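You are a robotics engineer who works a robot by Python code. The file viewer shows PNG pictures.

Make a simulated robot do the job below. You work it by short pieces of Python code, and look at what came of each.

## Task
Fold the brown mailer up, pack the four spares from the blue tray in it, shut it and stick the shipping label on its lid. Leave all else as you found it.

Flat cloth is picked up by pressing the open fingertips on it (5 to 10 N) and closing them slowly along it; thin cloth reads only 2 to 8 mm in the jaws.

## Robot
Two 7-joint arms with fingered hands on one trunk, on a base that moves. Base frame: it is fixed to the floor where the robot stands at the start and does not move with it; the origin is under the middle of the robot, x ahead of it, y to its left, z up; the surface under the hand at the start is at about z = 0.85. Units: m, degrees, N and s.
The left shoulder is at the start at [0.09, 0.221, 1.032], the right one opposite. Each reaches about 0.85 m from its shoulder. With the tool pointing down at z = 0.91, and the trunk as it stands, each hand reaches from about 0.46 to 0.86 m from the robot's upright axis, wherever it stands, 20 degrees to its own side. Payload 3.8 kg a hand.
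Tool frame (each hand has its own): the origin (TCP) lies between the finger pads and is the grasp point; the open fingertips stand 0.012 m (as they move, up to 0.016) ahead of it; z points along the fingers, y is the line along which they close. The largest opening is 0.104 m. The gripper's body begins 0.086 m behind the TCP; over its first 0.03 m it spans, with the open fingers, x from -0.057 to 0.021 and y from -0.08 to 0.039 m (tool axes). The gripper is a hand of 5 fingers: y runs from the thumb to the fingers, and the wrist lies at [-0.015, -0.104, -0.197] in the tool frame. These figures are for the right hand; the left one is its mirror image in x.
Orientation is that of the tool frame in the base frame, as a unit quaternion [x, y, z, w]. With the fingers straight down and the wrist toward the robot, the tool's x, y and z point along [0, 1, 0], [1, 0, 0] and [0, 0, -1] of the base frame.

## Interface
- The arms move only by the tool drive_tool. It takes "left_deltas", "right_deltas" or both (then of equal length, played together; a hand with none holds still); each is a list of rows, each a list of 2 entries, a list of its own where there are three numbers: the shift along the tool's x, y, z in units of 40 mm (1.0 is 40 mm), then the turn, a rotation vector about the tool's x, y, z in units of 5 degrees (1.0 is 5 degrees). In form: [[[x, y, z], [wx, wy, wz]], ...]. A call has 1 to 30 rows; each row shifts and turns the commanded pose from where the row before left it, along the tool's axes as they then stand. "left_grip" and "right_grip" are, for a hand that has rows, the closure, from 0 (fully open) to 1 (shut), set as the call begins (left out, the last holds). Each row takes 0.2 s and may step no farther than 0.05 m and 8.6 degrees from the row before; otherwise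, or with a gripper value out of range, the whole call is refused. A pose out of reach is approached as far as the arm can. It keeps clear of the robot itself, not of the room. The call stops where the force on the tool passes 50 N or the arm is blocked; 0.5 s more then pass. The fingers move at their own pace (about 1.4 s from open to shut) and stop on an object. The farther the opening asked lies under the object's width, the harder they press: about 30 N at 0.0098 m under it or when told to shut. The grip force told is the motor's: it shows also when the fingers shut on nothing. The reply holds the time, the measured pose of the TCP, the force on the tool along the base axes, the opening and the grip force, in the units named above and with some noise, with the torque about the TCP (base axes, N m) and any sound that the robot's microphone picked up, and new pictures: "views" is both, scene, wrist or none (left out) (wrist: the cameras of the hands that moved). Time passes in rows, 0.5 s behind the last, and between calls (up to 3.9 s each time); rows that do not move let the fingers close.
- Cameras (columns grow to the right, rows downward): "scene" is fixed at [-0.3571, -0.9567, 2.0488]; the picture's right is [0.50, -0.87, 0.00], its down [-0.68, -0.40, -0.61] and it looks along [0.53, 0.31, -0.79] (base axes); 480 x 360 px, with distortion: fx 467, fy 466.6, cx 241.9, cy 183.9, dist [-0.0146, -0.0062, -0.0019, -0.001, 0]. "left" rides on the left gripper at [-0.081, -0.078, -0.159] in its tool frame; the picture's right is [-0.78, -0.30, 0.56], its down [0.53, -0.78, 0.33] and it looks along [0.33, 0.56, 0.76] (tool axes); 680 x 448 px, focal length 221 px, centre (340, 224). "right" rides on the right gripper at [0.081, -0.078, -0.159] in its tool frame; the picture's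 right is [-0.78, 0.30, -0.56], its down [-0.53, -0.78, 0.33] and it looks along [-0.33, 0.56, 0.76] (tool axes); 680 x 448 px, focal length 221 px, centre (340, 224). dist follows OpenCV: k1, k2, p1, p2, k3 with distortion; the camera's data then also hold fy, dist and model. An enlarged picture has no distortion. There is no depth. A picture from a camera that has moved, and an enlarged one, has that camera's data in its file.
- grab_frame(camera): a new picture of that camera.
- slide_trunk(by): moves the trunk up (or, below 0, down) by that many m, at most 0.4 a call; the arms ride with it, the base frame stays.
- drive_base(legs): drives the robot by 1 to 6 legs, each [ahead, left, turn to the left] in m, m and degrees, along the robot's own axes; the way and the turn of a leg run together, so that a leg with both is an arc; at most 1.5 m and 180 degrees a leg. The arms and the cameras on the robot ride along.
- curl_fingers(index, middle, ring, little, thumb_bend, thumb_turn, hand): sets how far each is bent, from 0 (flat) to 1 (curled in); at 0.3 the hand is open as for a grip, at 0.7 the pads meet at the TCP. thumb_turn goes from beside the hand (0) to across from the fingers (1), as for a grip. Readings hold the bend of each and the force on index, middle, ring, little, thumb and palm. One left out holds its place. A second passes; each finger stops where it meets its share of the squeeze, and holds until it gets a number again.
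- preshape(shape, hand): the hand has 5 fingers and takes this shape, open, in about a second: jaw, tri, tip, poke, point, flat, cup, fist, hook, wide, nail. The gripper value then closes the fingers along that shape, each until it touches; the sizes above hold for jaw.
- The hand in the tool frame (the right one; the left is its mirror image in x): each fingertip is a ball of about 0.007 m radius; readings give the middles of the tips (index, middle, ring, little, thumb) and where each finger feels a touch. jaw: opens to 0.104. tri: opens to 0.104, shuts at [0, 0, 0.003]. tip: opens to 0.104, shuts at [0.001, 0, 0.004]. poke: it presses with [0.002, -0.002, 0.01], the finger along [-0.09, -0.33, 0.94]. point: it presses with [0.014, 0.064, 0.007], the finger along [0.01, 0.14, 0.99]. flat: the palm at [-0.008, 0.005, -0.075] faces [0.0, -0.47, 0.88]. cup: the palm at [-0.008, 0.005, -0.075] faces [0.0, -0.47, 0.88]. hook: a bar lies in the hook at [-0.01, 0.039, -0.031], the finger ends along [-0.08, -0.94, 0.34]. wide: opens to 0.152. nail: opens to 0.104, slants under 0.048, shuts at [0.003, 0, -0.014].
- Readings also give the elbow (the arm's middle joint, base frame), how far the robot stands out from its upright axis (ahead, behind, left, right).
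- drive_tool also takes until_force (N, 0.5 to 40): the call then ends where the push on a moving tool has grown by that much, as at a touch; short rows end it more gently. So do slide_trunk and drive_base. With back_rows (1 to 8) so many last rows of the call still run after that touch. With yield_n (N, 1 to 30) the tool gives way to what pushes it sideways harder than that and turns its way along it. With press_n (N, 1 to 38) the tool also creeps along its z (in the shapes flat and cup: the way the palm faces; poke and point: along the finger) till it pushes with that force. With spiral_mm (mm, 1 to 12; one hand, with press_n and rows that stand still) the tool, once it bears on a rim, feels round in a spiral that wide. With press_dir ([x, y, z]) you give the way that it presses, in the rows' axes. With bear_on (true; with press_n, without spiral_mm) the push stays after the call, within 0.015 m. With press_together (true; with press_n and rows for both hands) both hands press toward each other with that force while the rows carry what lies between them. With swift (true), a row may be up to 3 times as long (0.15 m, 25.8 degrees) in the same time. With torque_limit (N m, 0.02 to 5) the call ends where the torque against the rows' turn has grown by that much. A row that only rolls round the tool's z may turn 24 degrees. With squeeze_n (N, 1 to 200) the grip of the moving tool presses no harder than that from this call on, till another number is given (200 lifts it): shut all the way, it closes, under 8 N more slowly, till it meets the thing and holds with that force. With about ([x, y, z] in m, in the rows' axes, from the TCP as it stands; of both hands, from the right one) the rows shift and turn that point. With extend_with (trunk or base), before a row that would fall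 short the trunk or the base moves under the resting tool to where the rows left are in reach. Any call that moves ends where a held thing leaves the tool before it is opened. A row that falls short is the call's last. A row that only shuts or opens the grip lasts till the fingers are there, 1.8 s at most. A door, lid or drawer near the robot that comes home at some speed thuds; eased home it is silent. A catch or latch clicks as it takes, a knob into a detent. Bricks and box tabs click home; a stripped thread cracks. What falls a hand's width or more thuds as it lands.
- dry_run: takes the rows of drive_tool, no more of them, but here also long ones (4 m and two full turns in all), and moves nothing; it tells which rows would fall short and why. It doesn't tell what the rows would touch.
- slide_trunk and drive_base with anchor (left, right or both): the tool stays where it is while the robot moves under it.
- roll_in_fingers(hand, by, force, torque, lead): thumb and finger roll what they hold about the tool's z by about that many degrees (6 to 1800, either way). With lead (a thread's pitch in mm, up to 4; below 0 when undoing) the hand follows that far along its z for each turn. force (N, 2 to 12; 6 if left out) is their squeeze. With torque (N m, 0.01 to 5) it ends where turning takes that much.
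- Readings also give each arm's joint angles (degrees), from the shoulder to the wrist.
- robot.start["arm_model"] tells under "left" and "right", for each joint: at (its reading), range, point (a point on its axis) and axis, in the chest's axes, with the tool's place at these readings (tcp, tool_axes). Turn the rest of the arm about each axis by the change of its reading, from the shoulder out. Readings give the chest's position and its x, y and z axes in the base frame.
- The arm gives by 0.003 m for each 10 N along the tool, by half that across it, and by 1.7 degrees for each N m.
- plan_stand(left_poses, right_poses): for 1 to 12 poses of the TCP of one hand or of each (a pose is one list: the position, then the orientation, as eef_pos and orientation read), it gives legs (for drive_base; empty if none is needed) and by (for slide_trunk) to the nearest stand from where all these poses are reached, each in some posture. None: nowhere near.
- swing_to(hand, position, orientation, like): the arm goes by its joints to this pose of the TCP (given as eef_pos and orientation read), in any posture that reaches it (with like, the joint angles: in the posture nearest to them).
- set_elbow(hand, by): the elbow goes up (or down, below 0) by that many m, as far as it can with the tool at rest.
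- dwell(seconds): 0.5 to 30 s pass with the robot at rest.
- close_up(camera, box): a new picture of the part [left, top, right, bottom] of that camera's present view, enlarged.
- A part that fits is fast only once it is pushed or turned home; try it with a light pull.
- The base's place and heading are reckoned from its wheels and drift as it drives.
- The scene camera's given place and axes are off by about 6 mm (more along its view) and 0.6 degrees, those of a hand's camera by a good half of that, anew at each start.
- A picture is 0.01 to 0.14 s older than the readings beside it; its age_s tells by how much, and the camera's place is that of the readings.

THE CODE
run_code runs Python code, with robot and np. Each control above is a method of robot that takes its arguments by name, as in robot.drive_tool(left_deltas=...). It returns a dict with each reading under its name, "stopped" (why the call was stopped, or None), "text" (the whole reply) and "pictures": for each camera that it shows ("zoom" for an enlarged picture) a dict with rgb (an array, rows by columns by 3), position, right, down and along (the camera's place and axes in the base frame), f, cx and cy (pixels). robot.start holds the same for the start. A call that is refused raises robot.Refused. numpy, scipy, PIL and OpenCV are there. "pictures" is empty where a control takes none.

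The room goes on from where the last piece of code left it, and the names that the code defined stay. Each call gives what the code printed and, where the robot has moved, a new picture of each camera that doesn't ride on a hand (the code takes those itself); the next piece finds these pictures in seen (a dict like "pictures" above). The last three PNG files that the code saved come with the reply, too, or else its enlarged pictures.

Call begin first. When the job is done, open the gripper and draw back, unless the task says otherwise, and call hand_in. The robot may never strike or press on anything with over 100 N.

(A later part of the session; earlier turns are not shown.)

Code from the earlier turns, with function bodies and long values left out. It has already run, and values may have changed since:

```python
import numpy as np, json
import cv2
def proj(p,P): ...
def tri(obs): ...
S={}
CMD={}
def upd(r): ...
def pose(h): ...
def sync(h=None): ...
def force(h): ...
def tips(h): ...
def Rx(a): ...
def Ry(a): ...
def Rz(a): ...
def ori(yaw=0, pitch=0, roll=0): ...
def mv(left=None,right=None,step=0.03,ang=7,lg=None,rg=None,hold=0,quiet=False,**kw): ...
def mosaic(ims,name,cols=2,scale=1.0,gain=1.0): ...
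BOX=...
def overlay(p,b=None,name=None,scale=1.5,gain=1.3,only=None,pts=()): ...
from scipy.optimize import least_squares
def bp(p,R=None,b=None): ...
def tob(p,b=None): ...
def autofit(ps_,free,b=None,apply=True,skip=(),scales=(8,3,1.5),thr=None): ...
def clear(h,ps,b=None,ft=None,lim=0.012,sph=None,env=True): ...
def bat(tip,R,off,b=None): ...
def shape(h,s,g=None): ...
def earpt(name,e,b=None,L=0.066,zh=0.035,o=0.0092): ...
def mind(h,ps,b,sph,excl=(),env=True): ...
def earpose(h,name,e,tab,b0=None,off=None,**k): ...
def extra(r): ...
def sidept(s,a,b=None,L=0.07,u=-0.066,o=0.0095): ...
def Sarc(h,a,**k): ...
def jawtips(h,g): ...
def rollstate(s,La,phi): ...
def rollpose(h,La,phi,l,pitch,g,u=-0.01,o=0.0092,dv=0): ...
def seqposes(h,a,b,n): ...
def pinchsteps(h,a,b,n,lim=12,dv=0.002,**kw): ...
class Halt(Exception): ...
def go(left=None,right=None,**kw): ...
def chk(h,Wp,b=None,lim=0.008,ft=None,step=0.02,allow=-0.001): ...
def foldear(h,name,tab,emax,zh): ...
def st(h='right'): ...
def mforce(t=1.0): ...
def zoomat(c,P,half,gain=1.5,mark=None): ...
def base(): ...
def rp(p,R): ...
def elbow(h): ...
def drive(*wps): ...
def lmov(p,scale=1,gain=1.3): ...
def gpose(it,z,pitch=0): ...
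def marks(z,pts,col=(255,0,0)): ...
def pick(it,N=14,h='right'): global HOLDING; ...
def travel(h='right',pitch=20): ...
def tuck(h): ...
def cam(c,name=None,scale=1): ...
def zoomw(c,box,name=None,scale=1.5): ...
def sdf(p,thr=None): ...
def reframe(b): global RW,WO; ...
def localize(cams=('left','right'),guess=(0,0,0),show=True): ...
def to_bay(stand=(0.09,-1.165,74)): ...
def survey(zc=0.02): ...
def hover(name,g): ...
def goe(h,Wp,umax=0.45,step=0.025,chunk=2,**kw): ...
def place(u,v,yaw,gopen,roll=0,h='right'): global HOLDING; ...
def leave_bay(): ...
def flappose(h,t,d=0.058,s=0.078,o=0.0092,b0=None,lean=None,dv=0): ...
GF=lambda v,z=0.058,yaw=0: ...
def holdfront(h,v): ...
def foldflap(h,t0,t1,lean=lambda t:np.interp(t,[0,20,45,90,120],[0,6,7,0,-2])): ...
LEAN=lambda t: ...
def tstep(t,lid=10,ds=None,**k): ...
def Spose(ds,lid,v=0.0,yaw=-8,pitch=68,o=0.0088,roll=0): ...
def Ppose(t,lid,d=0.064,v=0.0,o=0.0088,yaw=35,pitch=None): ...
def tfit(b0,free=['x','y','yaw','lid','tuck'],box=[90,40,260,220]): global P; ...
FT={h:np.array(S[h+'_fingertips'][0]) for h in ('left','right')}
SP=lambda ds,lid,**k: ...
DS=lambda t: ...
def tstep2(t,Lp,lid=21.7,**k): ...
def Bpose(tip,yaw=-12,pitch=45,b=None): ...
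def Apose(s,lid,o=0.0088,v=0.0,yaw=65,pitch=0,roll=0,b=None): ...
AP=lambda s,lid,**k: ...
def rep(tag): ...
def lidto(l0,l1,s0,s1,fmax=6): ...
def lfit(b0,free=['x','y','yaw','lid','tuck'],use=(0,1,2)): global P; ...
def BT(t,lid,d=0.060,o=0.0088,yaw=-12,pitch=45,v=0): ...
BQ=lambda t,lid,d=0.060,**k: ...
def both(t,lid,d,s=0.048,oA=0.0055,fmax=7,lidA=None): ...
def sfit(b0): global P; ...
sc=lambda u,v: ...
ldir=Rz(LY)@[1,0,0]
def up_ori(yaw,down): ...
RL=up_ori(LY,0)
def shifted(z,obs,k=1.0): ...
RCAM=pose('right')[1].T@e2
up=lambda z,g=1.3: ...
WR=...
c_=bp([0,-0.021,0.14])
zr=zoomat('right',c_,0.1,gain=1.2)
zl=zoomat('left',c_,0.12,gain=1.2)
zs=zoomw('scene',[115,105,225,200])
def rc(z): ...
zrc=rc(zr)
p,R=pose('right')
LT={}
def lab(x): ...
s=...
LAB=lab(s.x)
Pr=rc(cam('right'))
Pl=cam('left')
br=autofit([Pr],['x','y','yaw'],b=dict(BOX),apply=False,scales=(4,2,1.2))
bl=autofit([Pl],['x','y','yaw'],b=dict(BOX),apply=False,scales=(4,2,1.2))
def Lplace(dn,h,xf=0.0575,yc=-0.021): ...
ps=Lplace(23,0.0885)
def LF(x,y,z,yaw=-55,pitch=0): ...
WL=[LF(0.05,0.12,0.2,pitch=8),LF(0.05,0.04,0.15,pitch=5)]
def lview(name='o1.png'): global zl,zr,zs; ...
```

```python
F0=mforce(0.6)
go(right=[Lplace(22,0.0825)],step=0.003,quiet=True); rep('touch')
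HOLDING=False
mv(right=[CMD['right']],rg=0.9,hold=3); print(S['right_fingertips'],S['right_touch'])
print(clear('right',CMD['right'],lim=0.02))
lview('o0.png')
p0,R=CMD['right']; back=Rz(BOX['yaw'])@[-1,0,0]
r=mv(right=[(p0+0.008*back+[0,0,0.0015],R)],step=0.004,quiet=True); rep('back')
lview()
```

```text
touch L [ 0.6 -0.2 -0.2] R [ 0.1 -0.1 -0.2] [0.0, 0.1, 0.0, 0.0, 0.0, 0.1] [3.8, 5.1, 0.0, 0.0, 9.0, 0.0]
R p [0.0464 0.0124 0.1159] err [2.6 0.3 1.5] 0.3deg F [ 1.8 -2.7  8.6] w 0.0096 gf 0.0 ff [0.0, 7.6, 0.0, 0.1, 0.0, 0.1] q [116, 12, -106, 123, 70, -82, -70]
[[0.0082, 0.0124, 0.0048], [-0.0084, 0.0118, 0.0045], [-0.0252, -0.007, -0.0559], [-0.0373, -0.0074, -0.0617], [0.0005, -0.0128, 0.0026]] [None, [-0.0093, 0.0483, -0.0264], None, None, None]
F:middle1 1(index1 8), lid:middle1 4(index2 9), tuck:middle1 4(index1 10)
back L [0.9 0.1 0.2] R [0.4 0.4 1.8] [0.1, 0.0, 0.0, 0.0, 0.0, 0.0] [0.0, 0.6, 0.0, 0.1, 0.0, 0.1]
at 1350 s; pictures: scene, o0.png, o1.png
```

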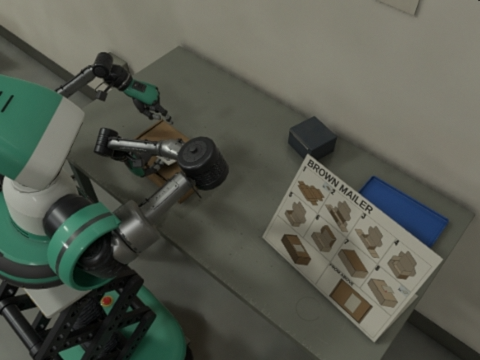

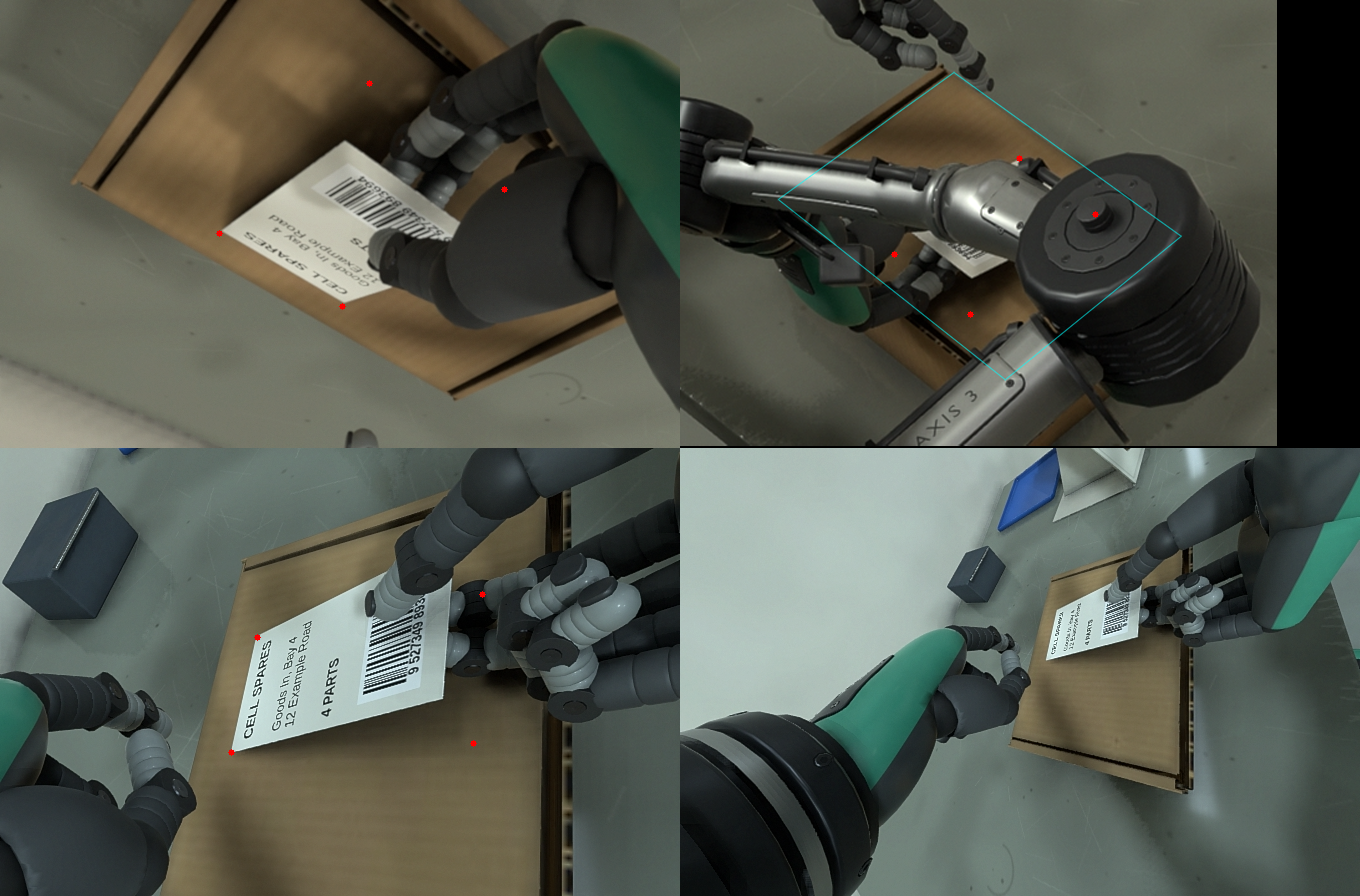

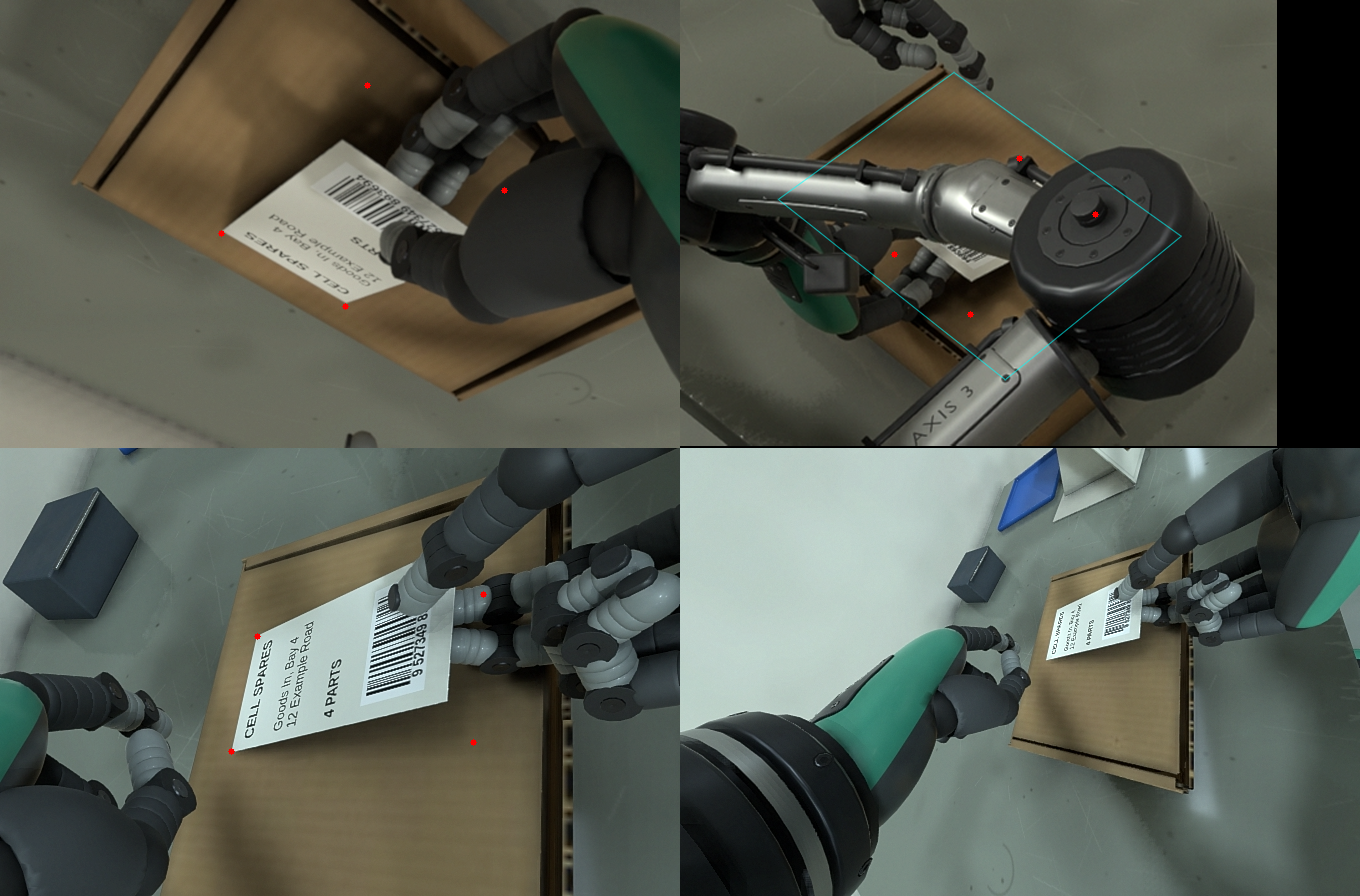

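```python
r=mv(right=[(p0+0.016*back+[0,0,0.002],R),(p0+0.035*back+[0,0,0.003],R)],step=0.003,quiet=True); rep('out')
lview()
```

```text
out L [ 0.3 -0.1 -0.5] R [-0.3 -0.  -0.2] [0.0, 0.0, 0.0, 0.0, 0.0, 0.0] [0.0, 0.0, 0.0, 0.0, 0.0, 0.0]
at 1353 s; pictures: scene, o1.png
```

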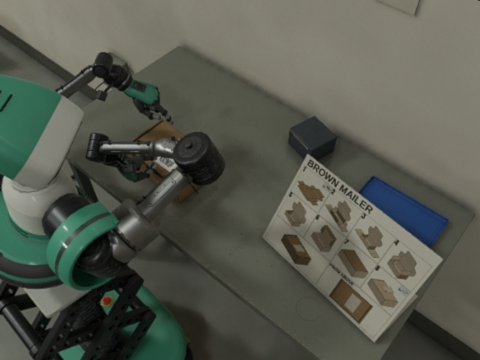

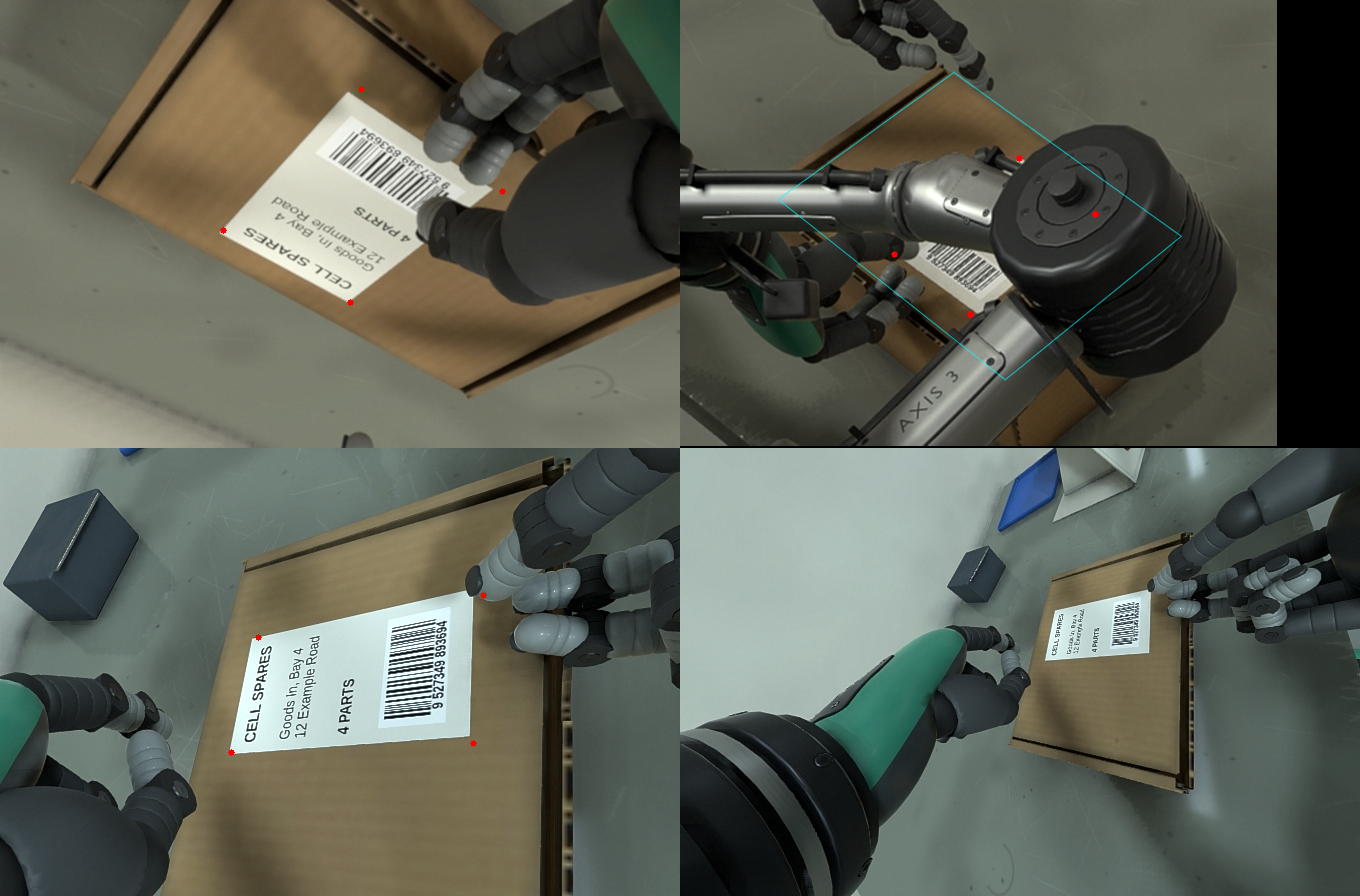

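```python
p,R=CMD['right']
WR=[(p+[0,-0.01,0.05],R),(np.array([0.10,-0.17,0.22]),up_ori(-5,15)),(np.array([0.20,-0.22,0.26]),up_ori(-8,10))]
assert chk('right',WR,lim=0.015); go(right=WR)
zt=lambda x:0.0822+0.035*x+0.0075
def dab(x,y,N=8):
    go(left=[LF(x,y,zt(x)+0.012,pitch=-5)],step=0.02,quiet=True)
    r=mv(left=[LF(x,y,zt(x)-0.005,pitch=-5)],step=0.004,until_force=2.5,quiet=True); sync('left')
    r=mv(left=[CMD['left']],hold=5,press_n=N,quiet=True)
    print((x,y),'F',force('left').round(1),S['left_finger forces'][0],tob(tips('left')[0]),[l for l in r['text'].split('\n') if 'sound' in l or 'heard' in l])
    go(left=[LF(x,y,zt(x)+0.012,pitch=-5)],step=0.01,quiet=True)
print(chk('left',[LF(0,-0.021,zt(0)+0.012,pitch=-5),LF(0.045,-0.047,zt(0)+0.012,pitch=-5),LF(-0.045,0.005,zt(0)+0.012,pitch=-5)],lim=0.01))
dab(0.0,-0.021)
lview()
```

```text
right wrist dist 0.285..0.371
right 6 every row is in reach
R p [ 0.1998 -0.2193  0.2586] err [-0.2  0.7 -1.4] 0.3deg F [ 0.4 -0.1  0.4] w 0.0105 gf 0.1 ff [0.1, 0.0, 0.1, 0.1, 0.0, 0.1] q [126, 52, -106, 118, 67, -74, -105]
left wrist dist 0.289..0.386
left 5 every row is in reach
True
STOPPED stopped in row 5 (left hand): the force on the tool changed by as much as was asked; the commanded pose now lies on the row's line, as far along as the tool got
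(0.0, -0.021) F [-1.6  2.5  7.7] 8.3 [ 0.0008 -0.0197  0.0898] []
at 1364 s; pictures: scene, o1.png
```

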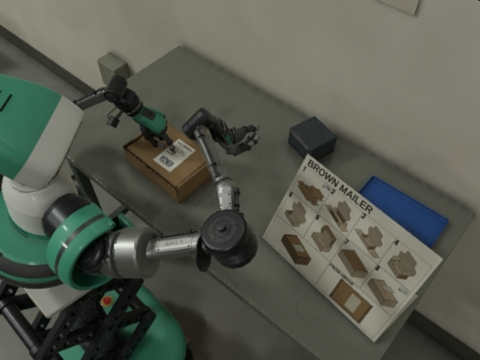

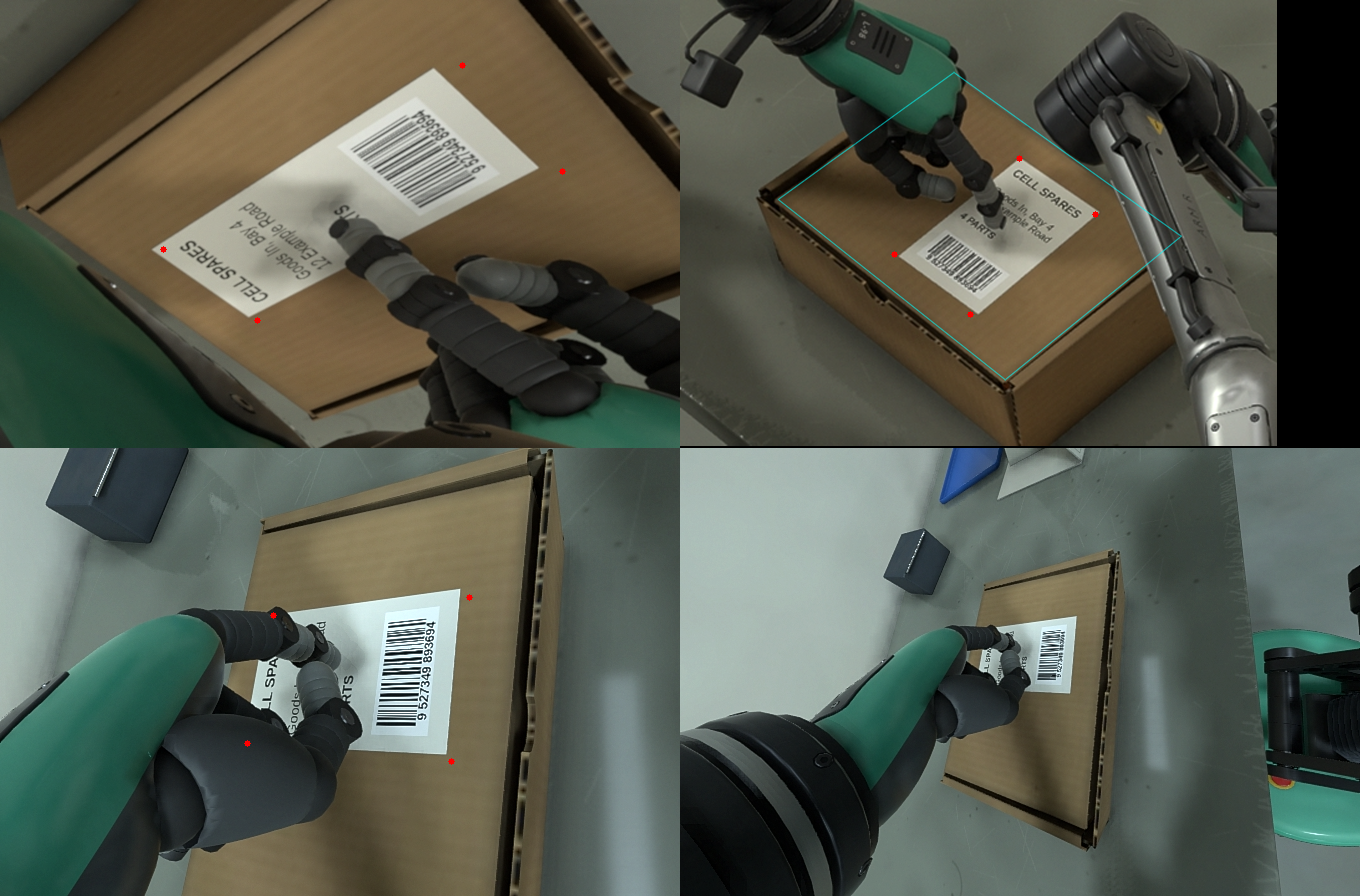

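```python
import io,contextlib
cx,cy=0.003,-0.022
for dx,dy in ((0.046,0),(0.046,-0.027),(0,-0.027),(-0.045,-0.027),(-0.045,0),(-0.045,0.027),(0,0.027),(0.046,0.027)):
    buf=io.StringIO()
    with contextlib.redirect_stdout(buf): dab(round(cx+dx,3),round(cy+dy,3))
    print([l for l in buf.getvalue().split('\n') if l and 'changed by as much' not in l])
go(left=[LF(0.03,0.06,0.14,pitch=0)],quiet=True)
lview()
```

```text
['(0.049, -0.022) F [-0.8  1.7  6.4] 6.9 [ 0.0483 -0.0237  0.0895] []']
['(0.049, -0.049) F [0.  0.  7.5] 7.1 [ 0.048  -0.0515  0.0893] []']
['(0.003, -0.049) F [-1.2  1.7  7.4] 6.8 [ 0.0031 -0.0497  0.0862] []']
['(-0.042, -0.049) F [-0.9  2.9  7.8] 8.2 [-0.0421 -0.0502  0.0859] []']
['(-0.042, -0.022) F [-1.2  3.1  7.2] 7.8 [-0.0419 -0.0225  0.0859] []']
['(-0.042, 0.005) F [-0.8  0.6  7.1] 7.4 [-0.0421  0.0044  0.087 ] []']
['(0.003, 0.005) F [-1.4  2.1  6.7] 6.9 [0.0028 0.0015 0.0873] []']
['(0.049, 0.005) F [-1.3  1.8  7.3] 7.3 [0.0506 0.0061 0.0888] []']
at 1412 s; pictures: scene, o1.png
```

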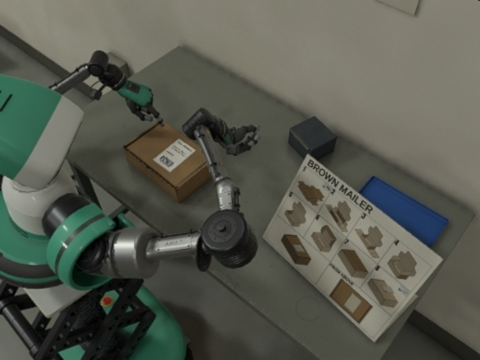

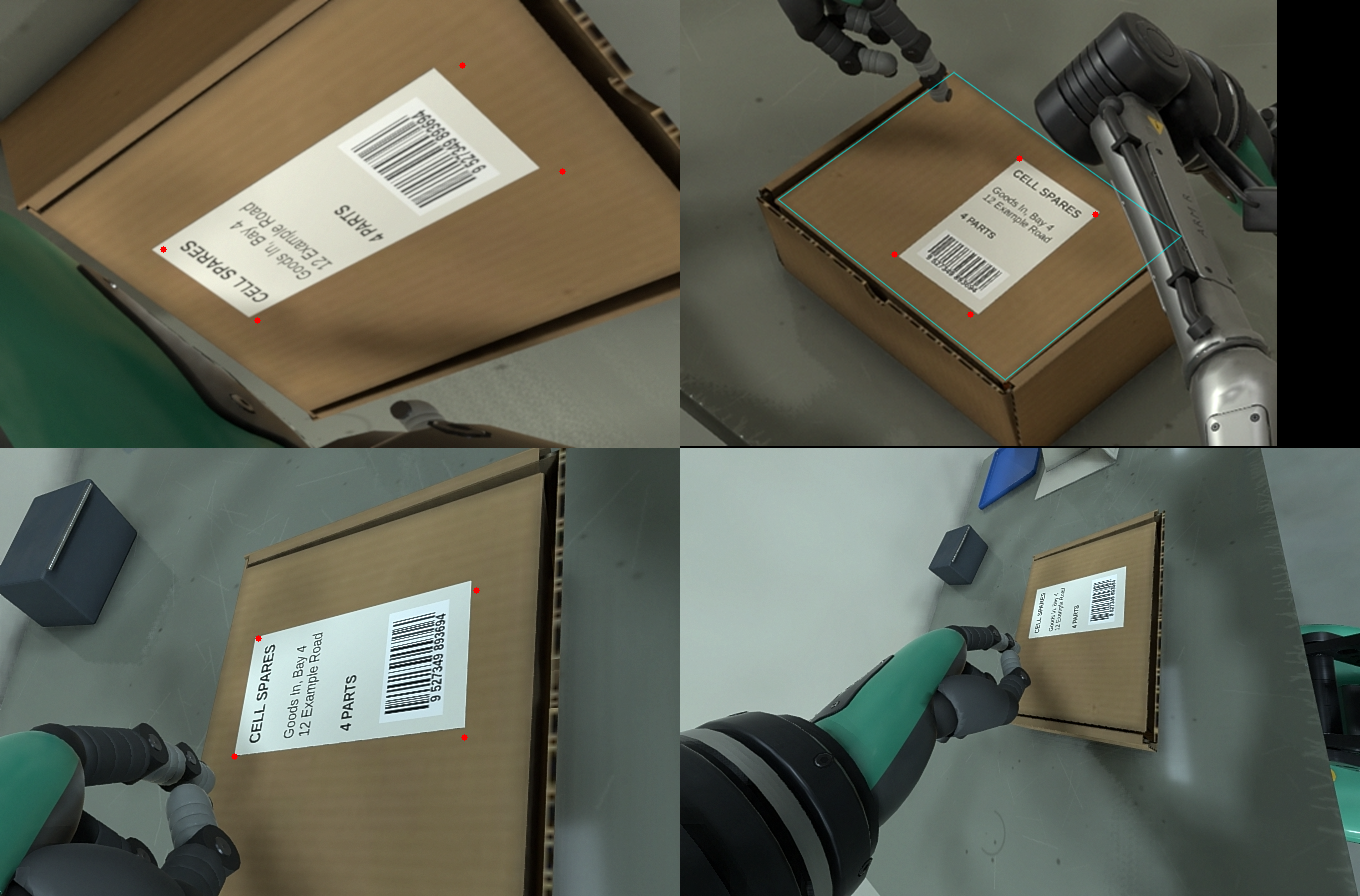

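```python
zA=zoomw('scene',[125,115,215,200])
x,y=0.0,-0.022
go(left=[LF(x,y,zt(x)+0.012,pitch=-5)],step=0.02,quiet=True)
r=mv(left=[LF(x,y,zt(x)-0.005,pitch=-5)],step=0.004,until_force=2,quiet=True); sync('left')
p,R=CMD['left']
r=mv(left=[(p+Rz(BOX['yaw'])@[0.016,0,0],R)],step=0.002,press_n=4); print(tob(tips('left')[0]))
go(left=[LF(0.016,y,zt(x)+0.02,pitch=-5),LF(0.03,0.06,0.14,pitch=0)],quiet=True)
zB=zoomw('scene',[125,115,215,200])
d=np.abs(zA['rgb'].astype(int)-zB['rgb'].astype(int)).astype(np.uint8)
mosaic([up(zA),up(zB),cv2.resize(np.clip(d*3.0,0,255).astype(np.uint8),None,fx=448/360,fy=448/360)],'o1.png',cols=2)
```

```text
STOPPED stopped in row 5 (left hand): the force on the tool changed by as much as was asked; the commanded pose now lies on the row's line, as far along as the tool got
L p [0.08   0.0694 0.0937] err [-0.8 -2.3  0.7] 0.4deg F [-1.7  0.1  4.7] w 0.0000 gf 0.1 ff [5.5, 0.0, 0.1, 0.0, 0.0, 0.0] q [45, 41, -34, 122, 63, -88, 2]
L p [0.08   0.0694 0.0937] err [0. 0. 0.] 0.0deg F [-1.7  0.1  4.7] w 0.0000 gf 0.1 ff [5.5, 0.0, 0.1, 0.0, 0.0, 0.0] q [45, 41, -34, 122, 63, -88, 2]
[ 0.0136 -0.0233  0.0883]
at 1420 s; pictures: scene, o1.png
```

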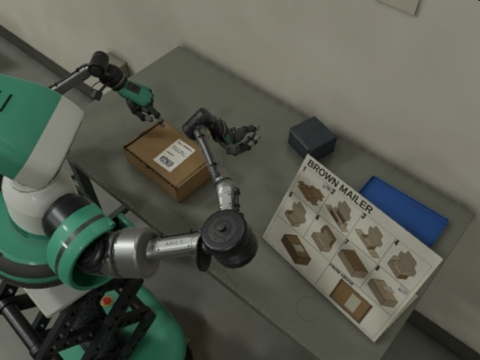

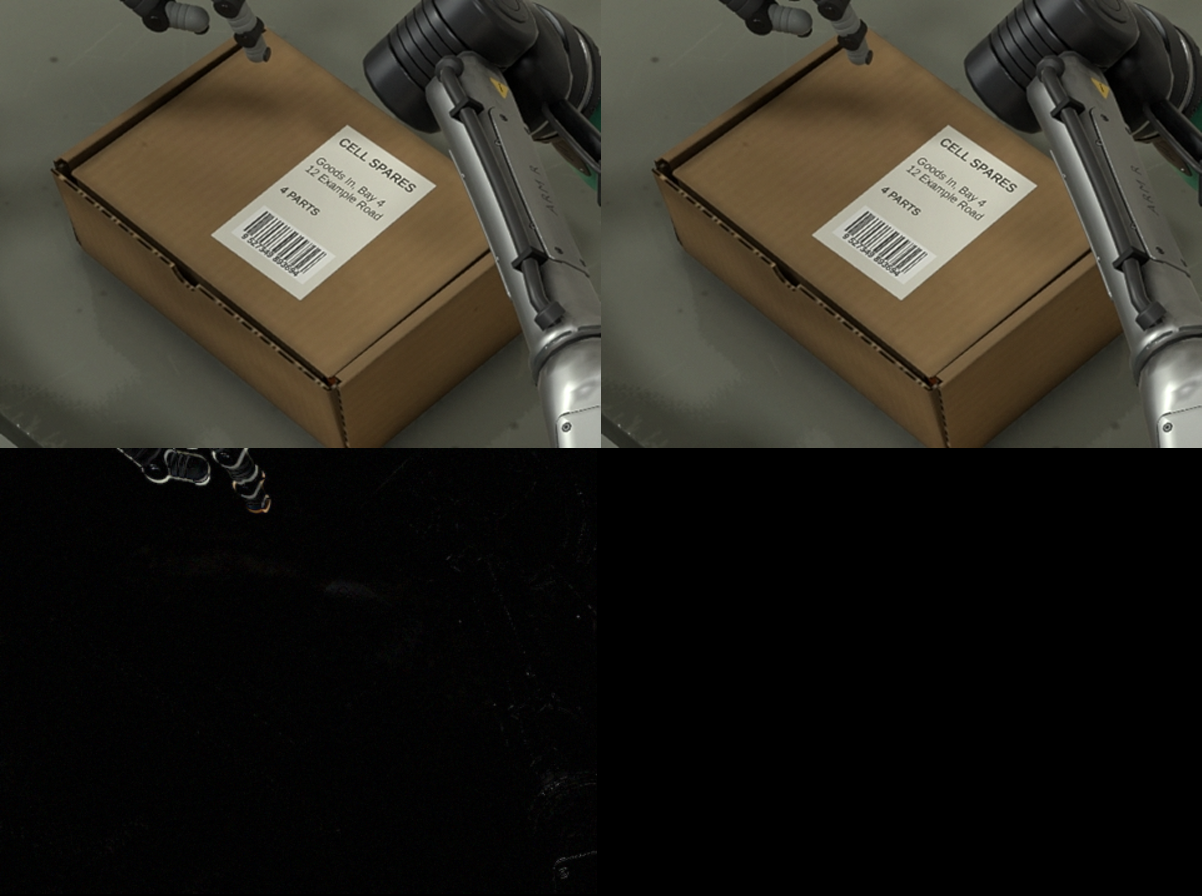

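```python
x,y=-0.044,0.006
go(left=[LF(x,y,zt(x)+0.014,pitch=-5)],step=0.02,quiet=True)
r=mv(left=[LF(x,y,zt(x)-0.006,pitch=-5)],step=0.004,until_force=2.5,quiet=True); sync('left')
for pts in ([(0.05,0.006),(0.05,-0.013)],[(-0.044,-0.013),(-0.044,-0.031)],[(0.05,-0.031),(0.05,-0.05)],[(-0.044,-0.05)]):
    z0=tob(CMD['left'][0]+CMD['left'][1]@FT['left']); dz=z0[2]-zt(z0[0])
    r=mv(left=[LF(a,b_,zt(a)+dz,pitch=-5) for a,b_ in pts],step=0.006,press_n=6,quiet=True); print(tob(tips('left')[0]),force('left').round(1))
    if r['stopped']: break
p,R=CMD['left']
go(left=[(p+[0,0,0.03],R),LF(0.03,0.08,0.17,pitch=0)],step=0.015,quiet=True)
zB=zoomw('scene',[125,115,215,200])
d=np.abs(zA['rgb'].astype(int)-zB['rgb'].astype(int)).astype(np.uint8)
mosaic([up(zB),cv2.resize(np.clip(d*3.0,0,255).astype(np.uint8),None,fx=448/360,fy=448/360),zoomat('left',bp([0,0,0.07]),0.15,gain=1.3)['view'],zoomat('right',bp([0,0,0.07]),0.13,gain=1.3)['view']],'o1.png',cols=2)
```

```text
STOPPED stopped in row 5 (left hand): the force on the tool changed by as much as was asked; the commanded pose now lies on the row's line, as far along as the tool got
[ 0.0512 -0.013   0.089 ] [0.8 1.4 4. ]
[-0.0458 -0.0247  0.0874] [-0.1  3.1  6.7]
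[ 0.049  -0.0512  0.0883] [0.3 1.3 5.3]
[-0.0446 -0.0493  0.0869] [2.1 0.4 6.3]
at 1444 s; pictures: scene, o1.png
```

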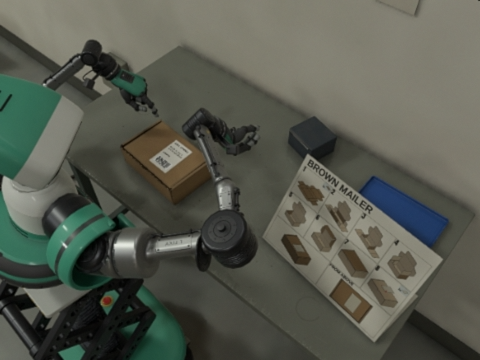

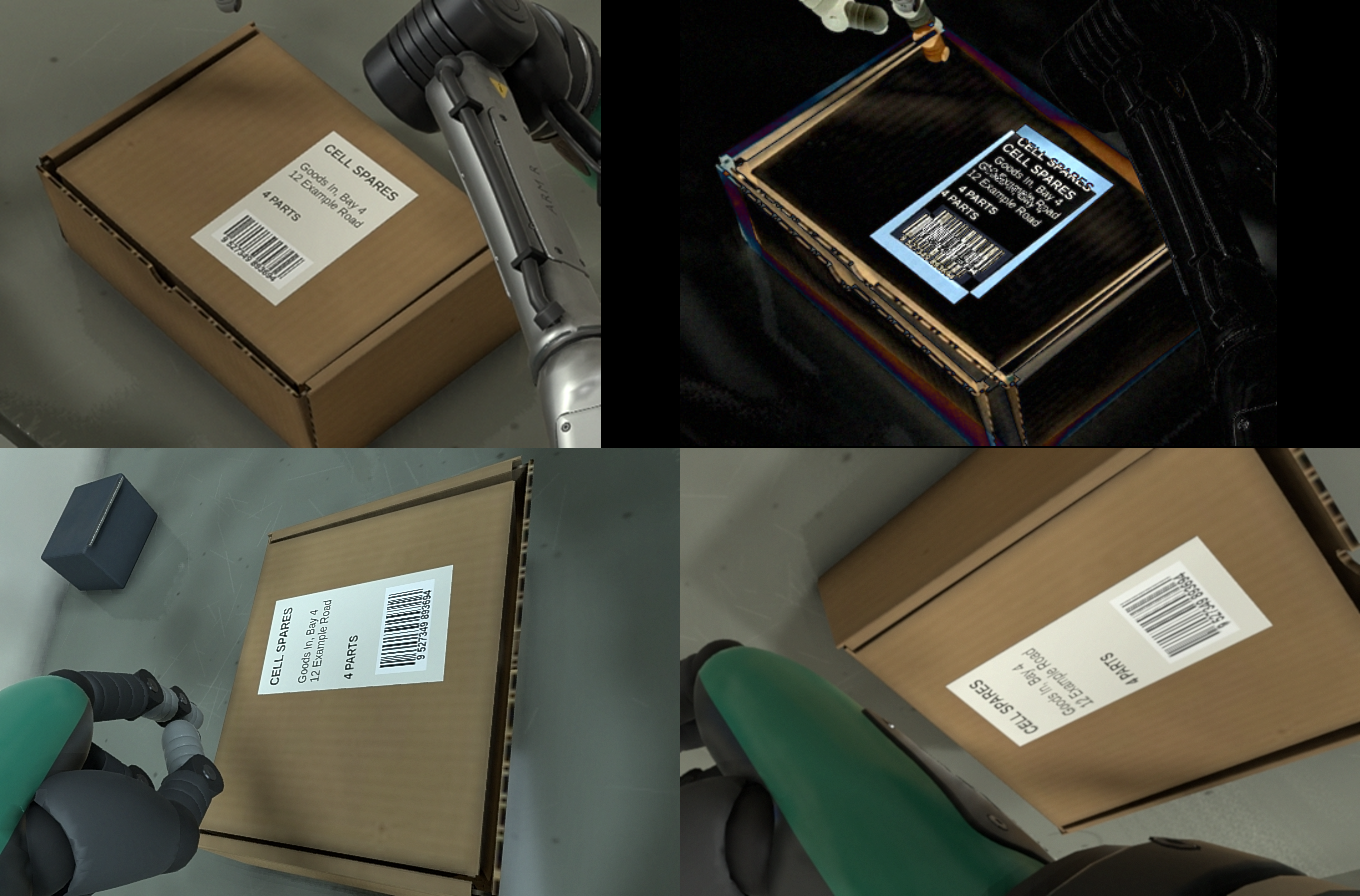

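```python
p,R=CMD['left']; WL=[(p+[0.0,0.08,0.07],R)]
assert chk('left',WL); go(left=WL,quiet=True)
for h in ('left','right'): shape(h,'jaw')
mv(left=[CMD['left']],right=[CMD['right']],lg=0,rg=0,squeeze_n=200,hold=3)
b0=base(); drive((b0[0]-0.33,b0[1]+0.02,b0[2]))
upd(robot.dwell(seconds=10))
A=robot.start['pictures']['scene']['rgb']; Bn=robot.grab_frame(camera='scene')['pictures']['scene']['rgb']
d=np.clip(np.abs(A.astype(int)-Bn.astype(int))*3,0,255).astype(np.uint8)
g=lambda im:cv2.resize(np.clip(im*1.25,0,255).astype(np.uint8),None,fx=448/360,fy=448/360,interpolation=cv2.INTER_CUBIC)
zB=zoomw('scene',[112,108,225,210])
mosaic([g(A),g(Bn),g(d),up(zB,1.5)],'o1.png',cols=2)
mosaic([zoomat('left',bp([0,0,0.05]),0.15,gain=1.3)['view'],zoomat('right',bp([0,0,0.05]),0.15,gain=1.3)['view']],'o2.png',cols=2)
```

```text
left wrist dist 0.367..0.399
left 2 every row is in reach
left jaw [[-0.0057, 0.0585, 0.0026], [0.0111, 0.0586, 0.0035], [0.0267, 0.0584, 0.0001], [0.0427, 0.0566, -0.0192], [0.0005, -0.06, 0.0011]]
right jaw [[0.006, 0.0582, 0.0027], [-0.0116, 0.0594, 0.0043], [-0.0273, 0.0589, 0.0001], [-0.043, 0.0566, -0.0195], [0.0001, -0.0592, 0.0009]]
L p [0.0953 0.2526 0.239 ] err [-1.1  0.8 -0.8] 0.4deg F [ 0.7  1.2 -0.2] w 0.1011 gf 0.1 ff [0.0, 0.0, 0.1, 0.0, 0.0, 0.0] q [48, 59, -5, 112, 92, -99, -17]
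R p [ 0.2004 -0.2205  0.2574] err [ 0.4 -0.5 -2.6] 0.3deg F [0.8 0.3 0.6] w 0.0959 gf 0.0 ff [0.0, 0.0, 0.1, 0.0, 0.1, 0.0] q [126, 52, -106, 118, 67, -74, -105]
base [-0.703   0.0207 -3.5291]
at 1469 s; pictures: scene, o1.png, o2.png
```

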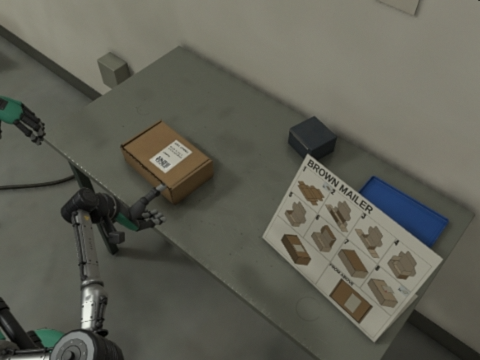

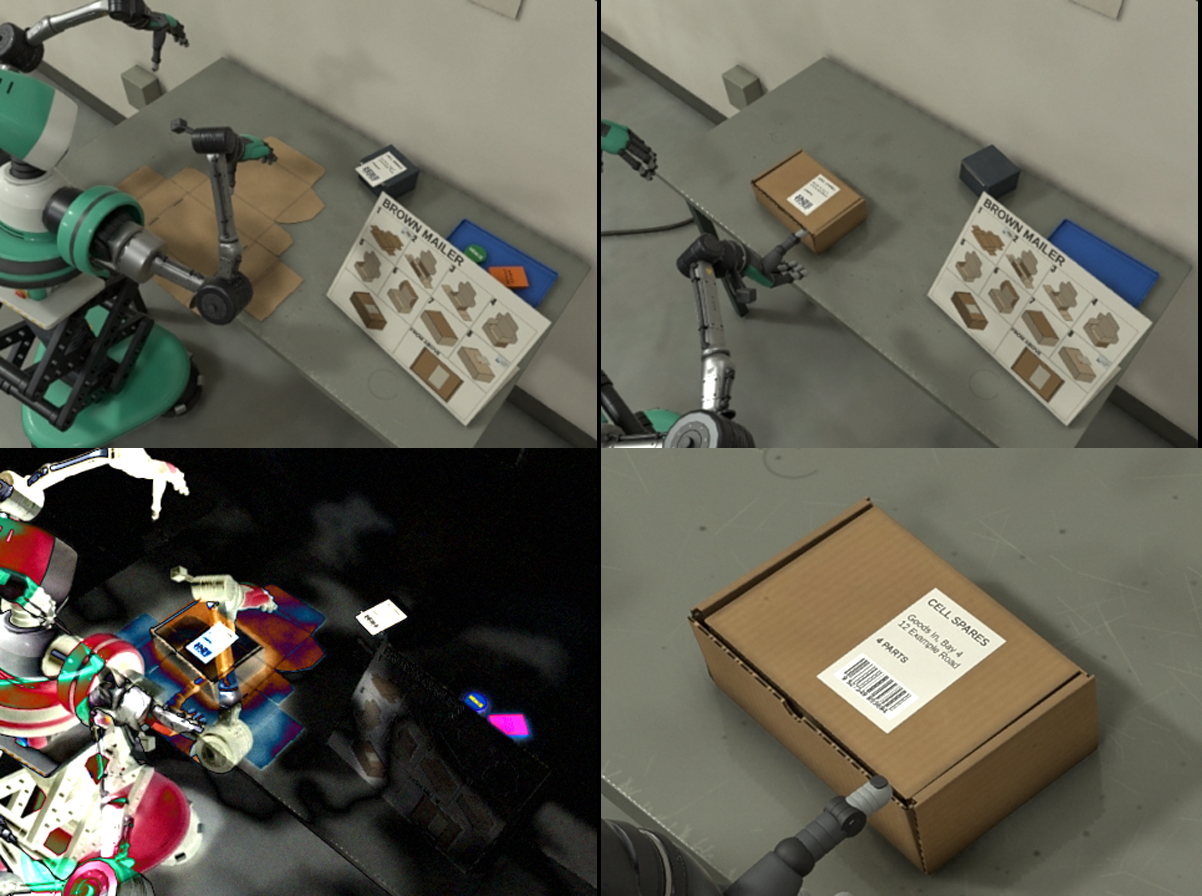

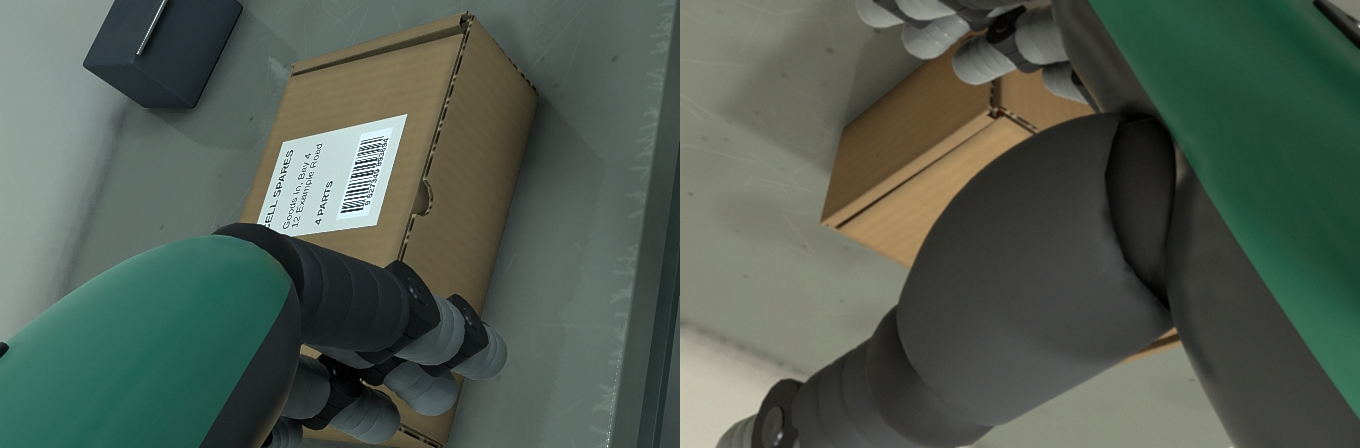

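Request:
hand_in()

```text
Handed in.
```

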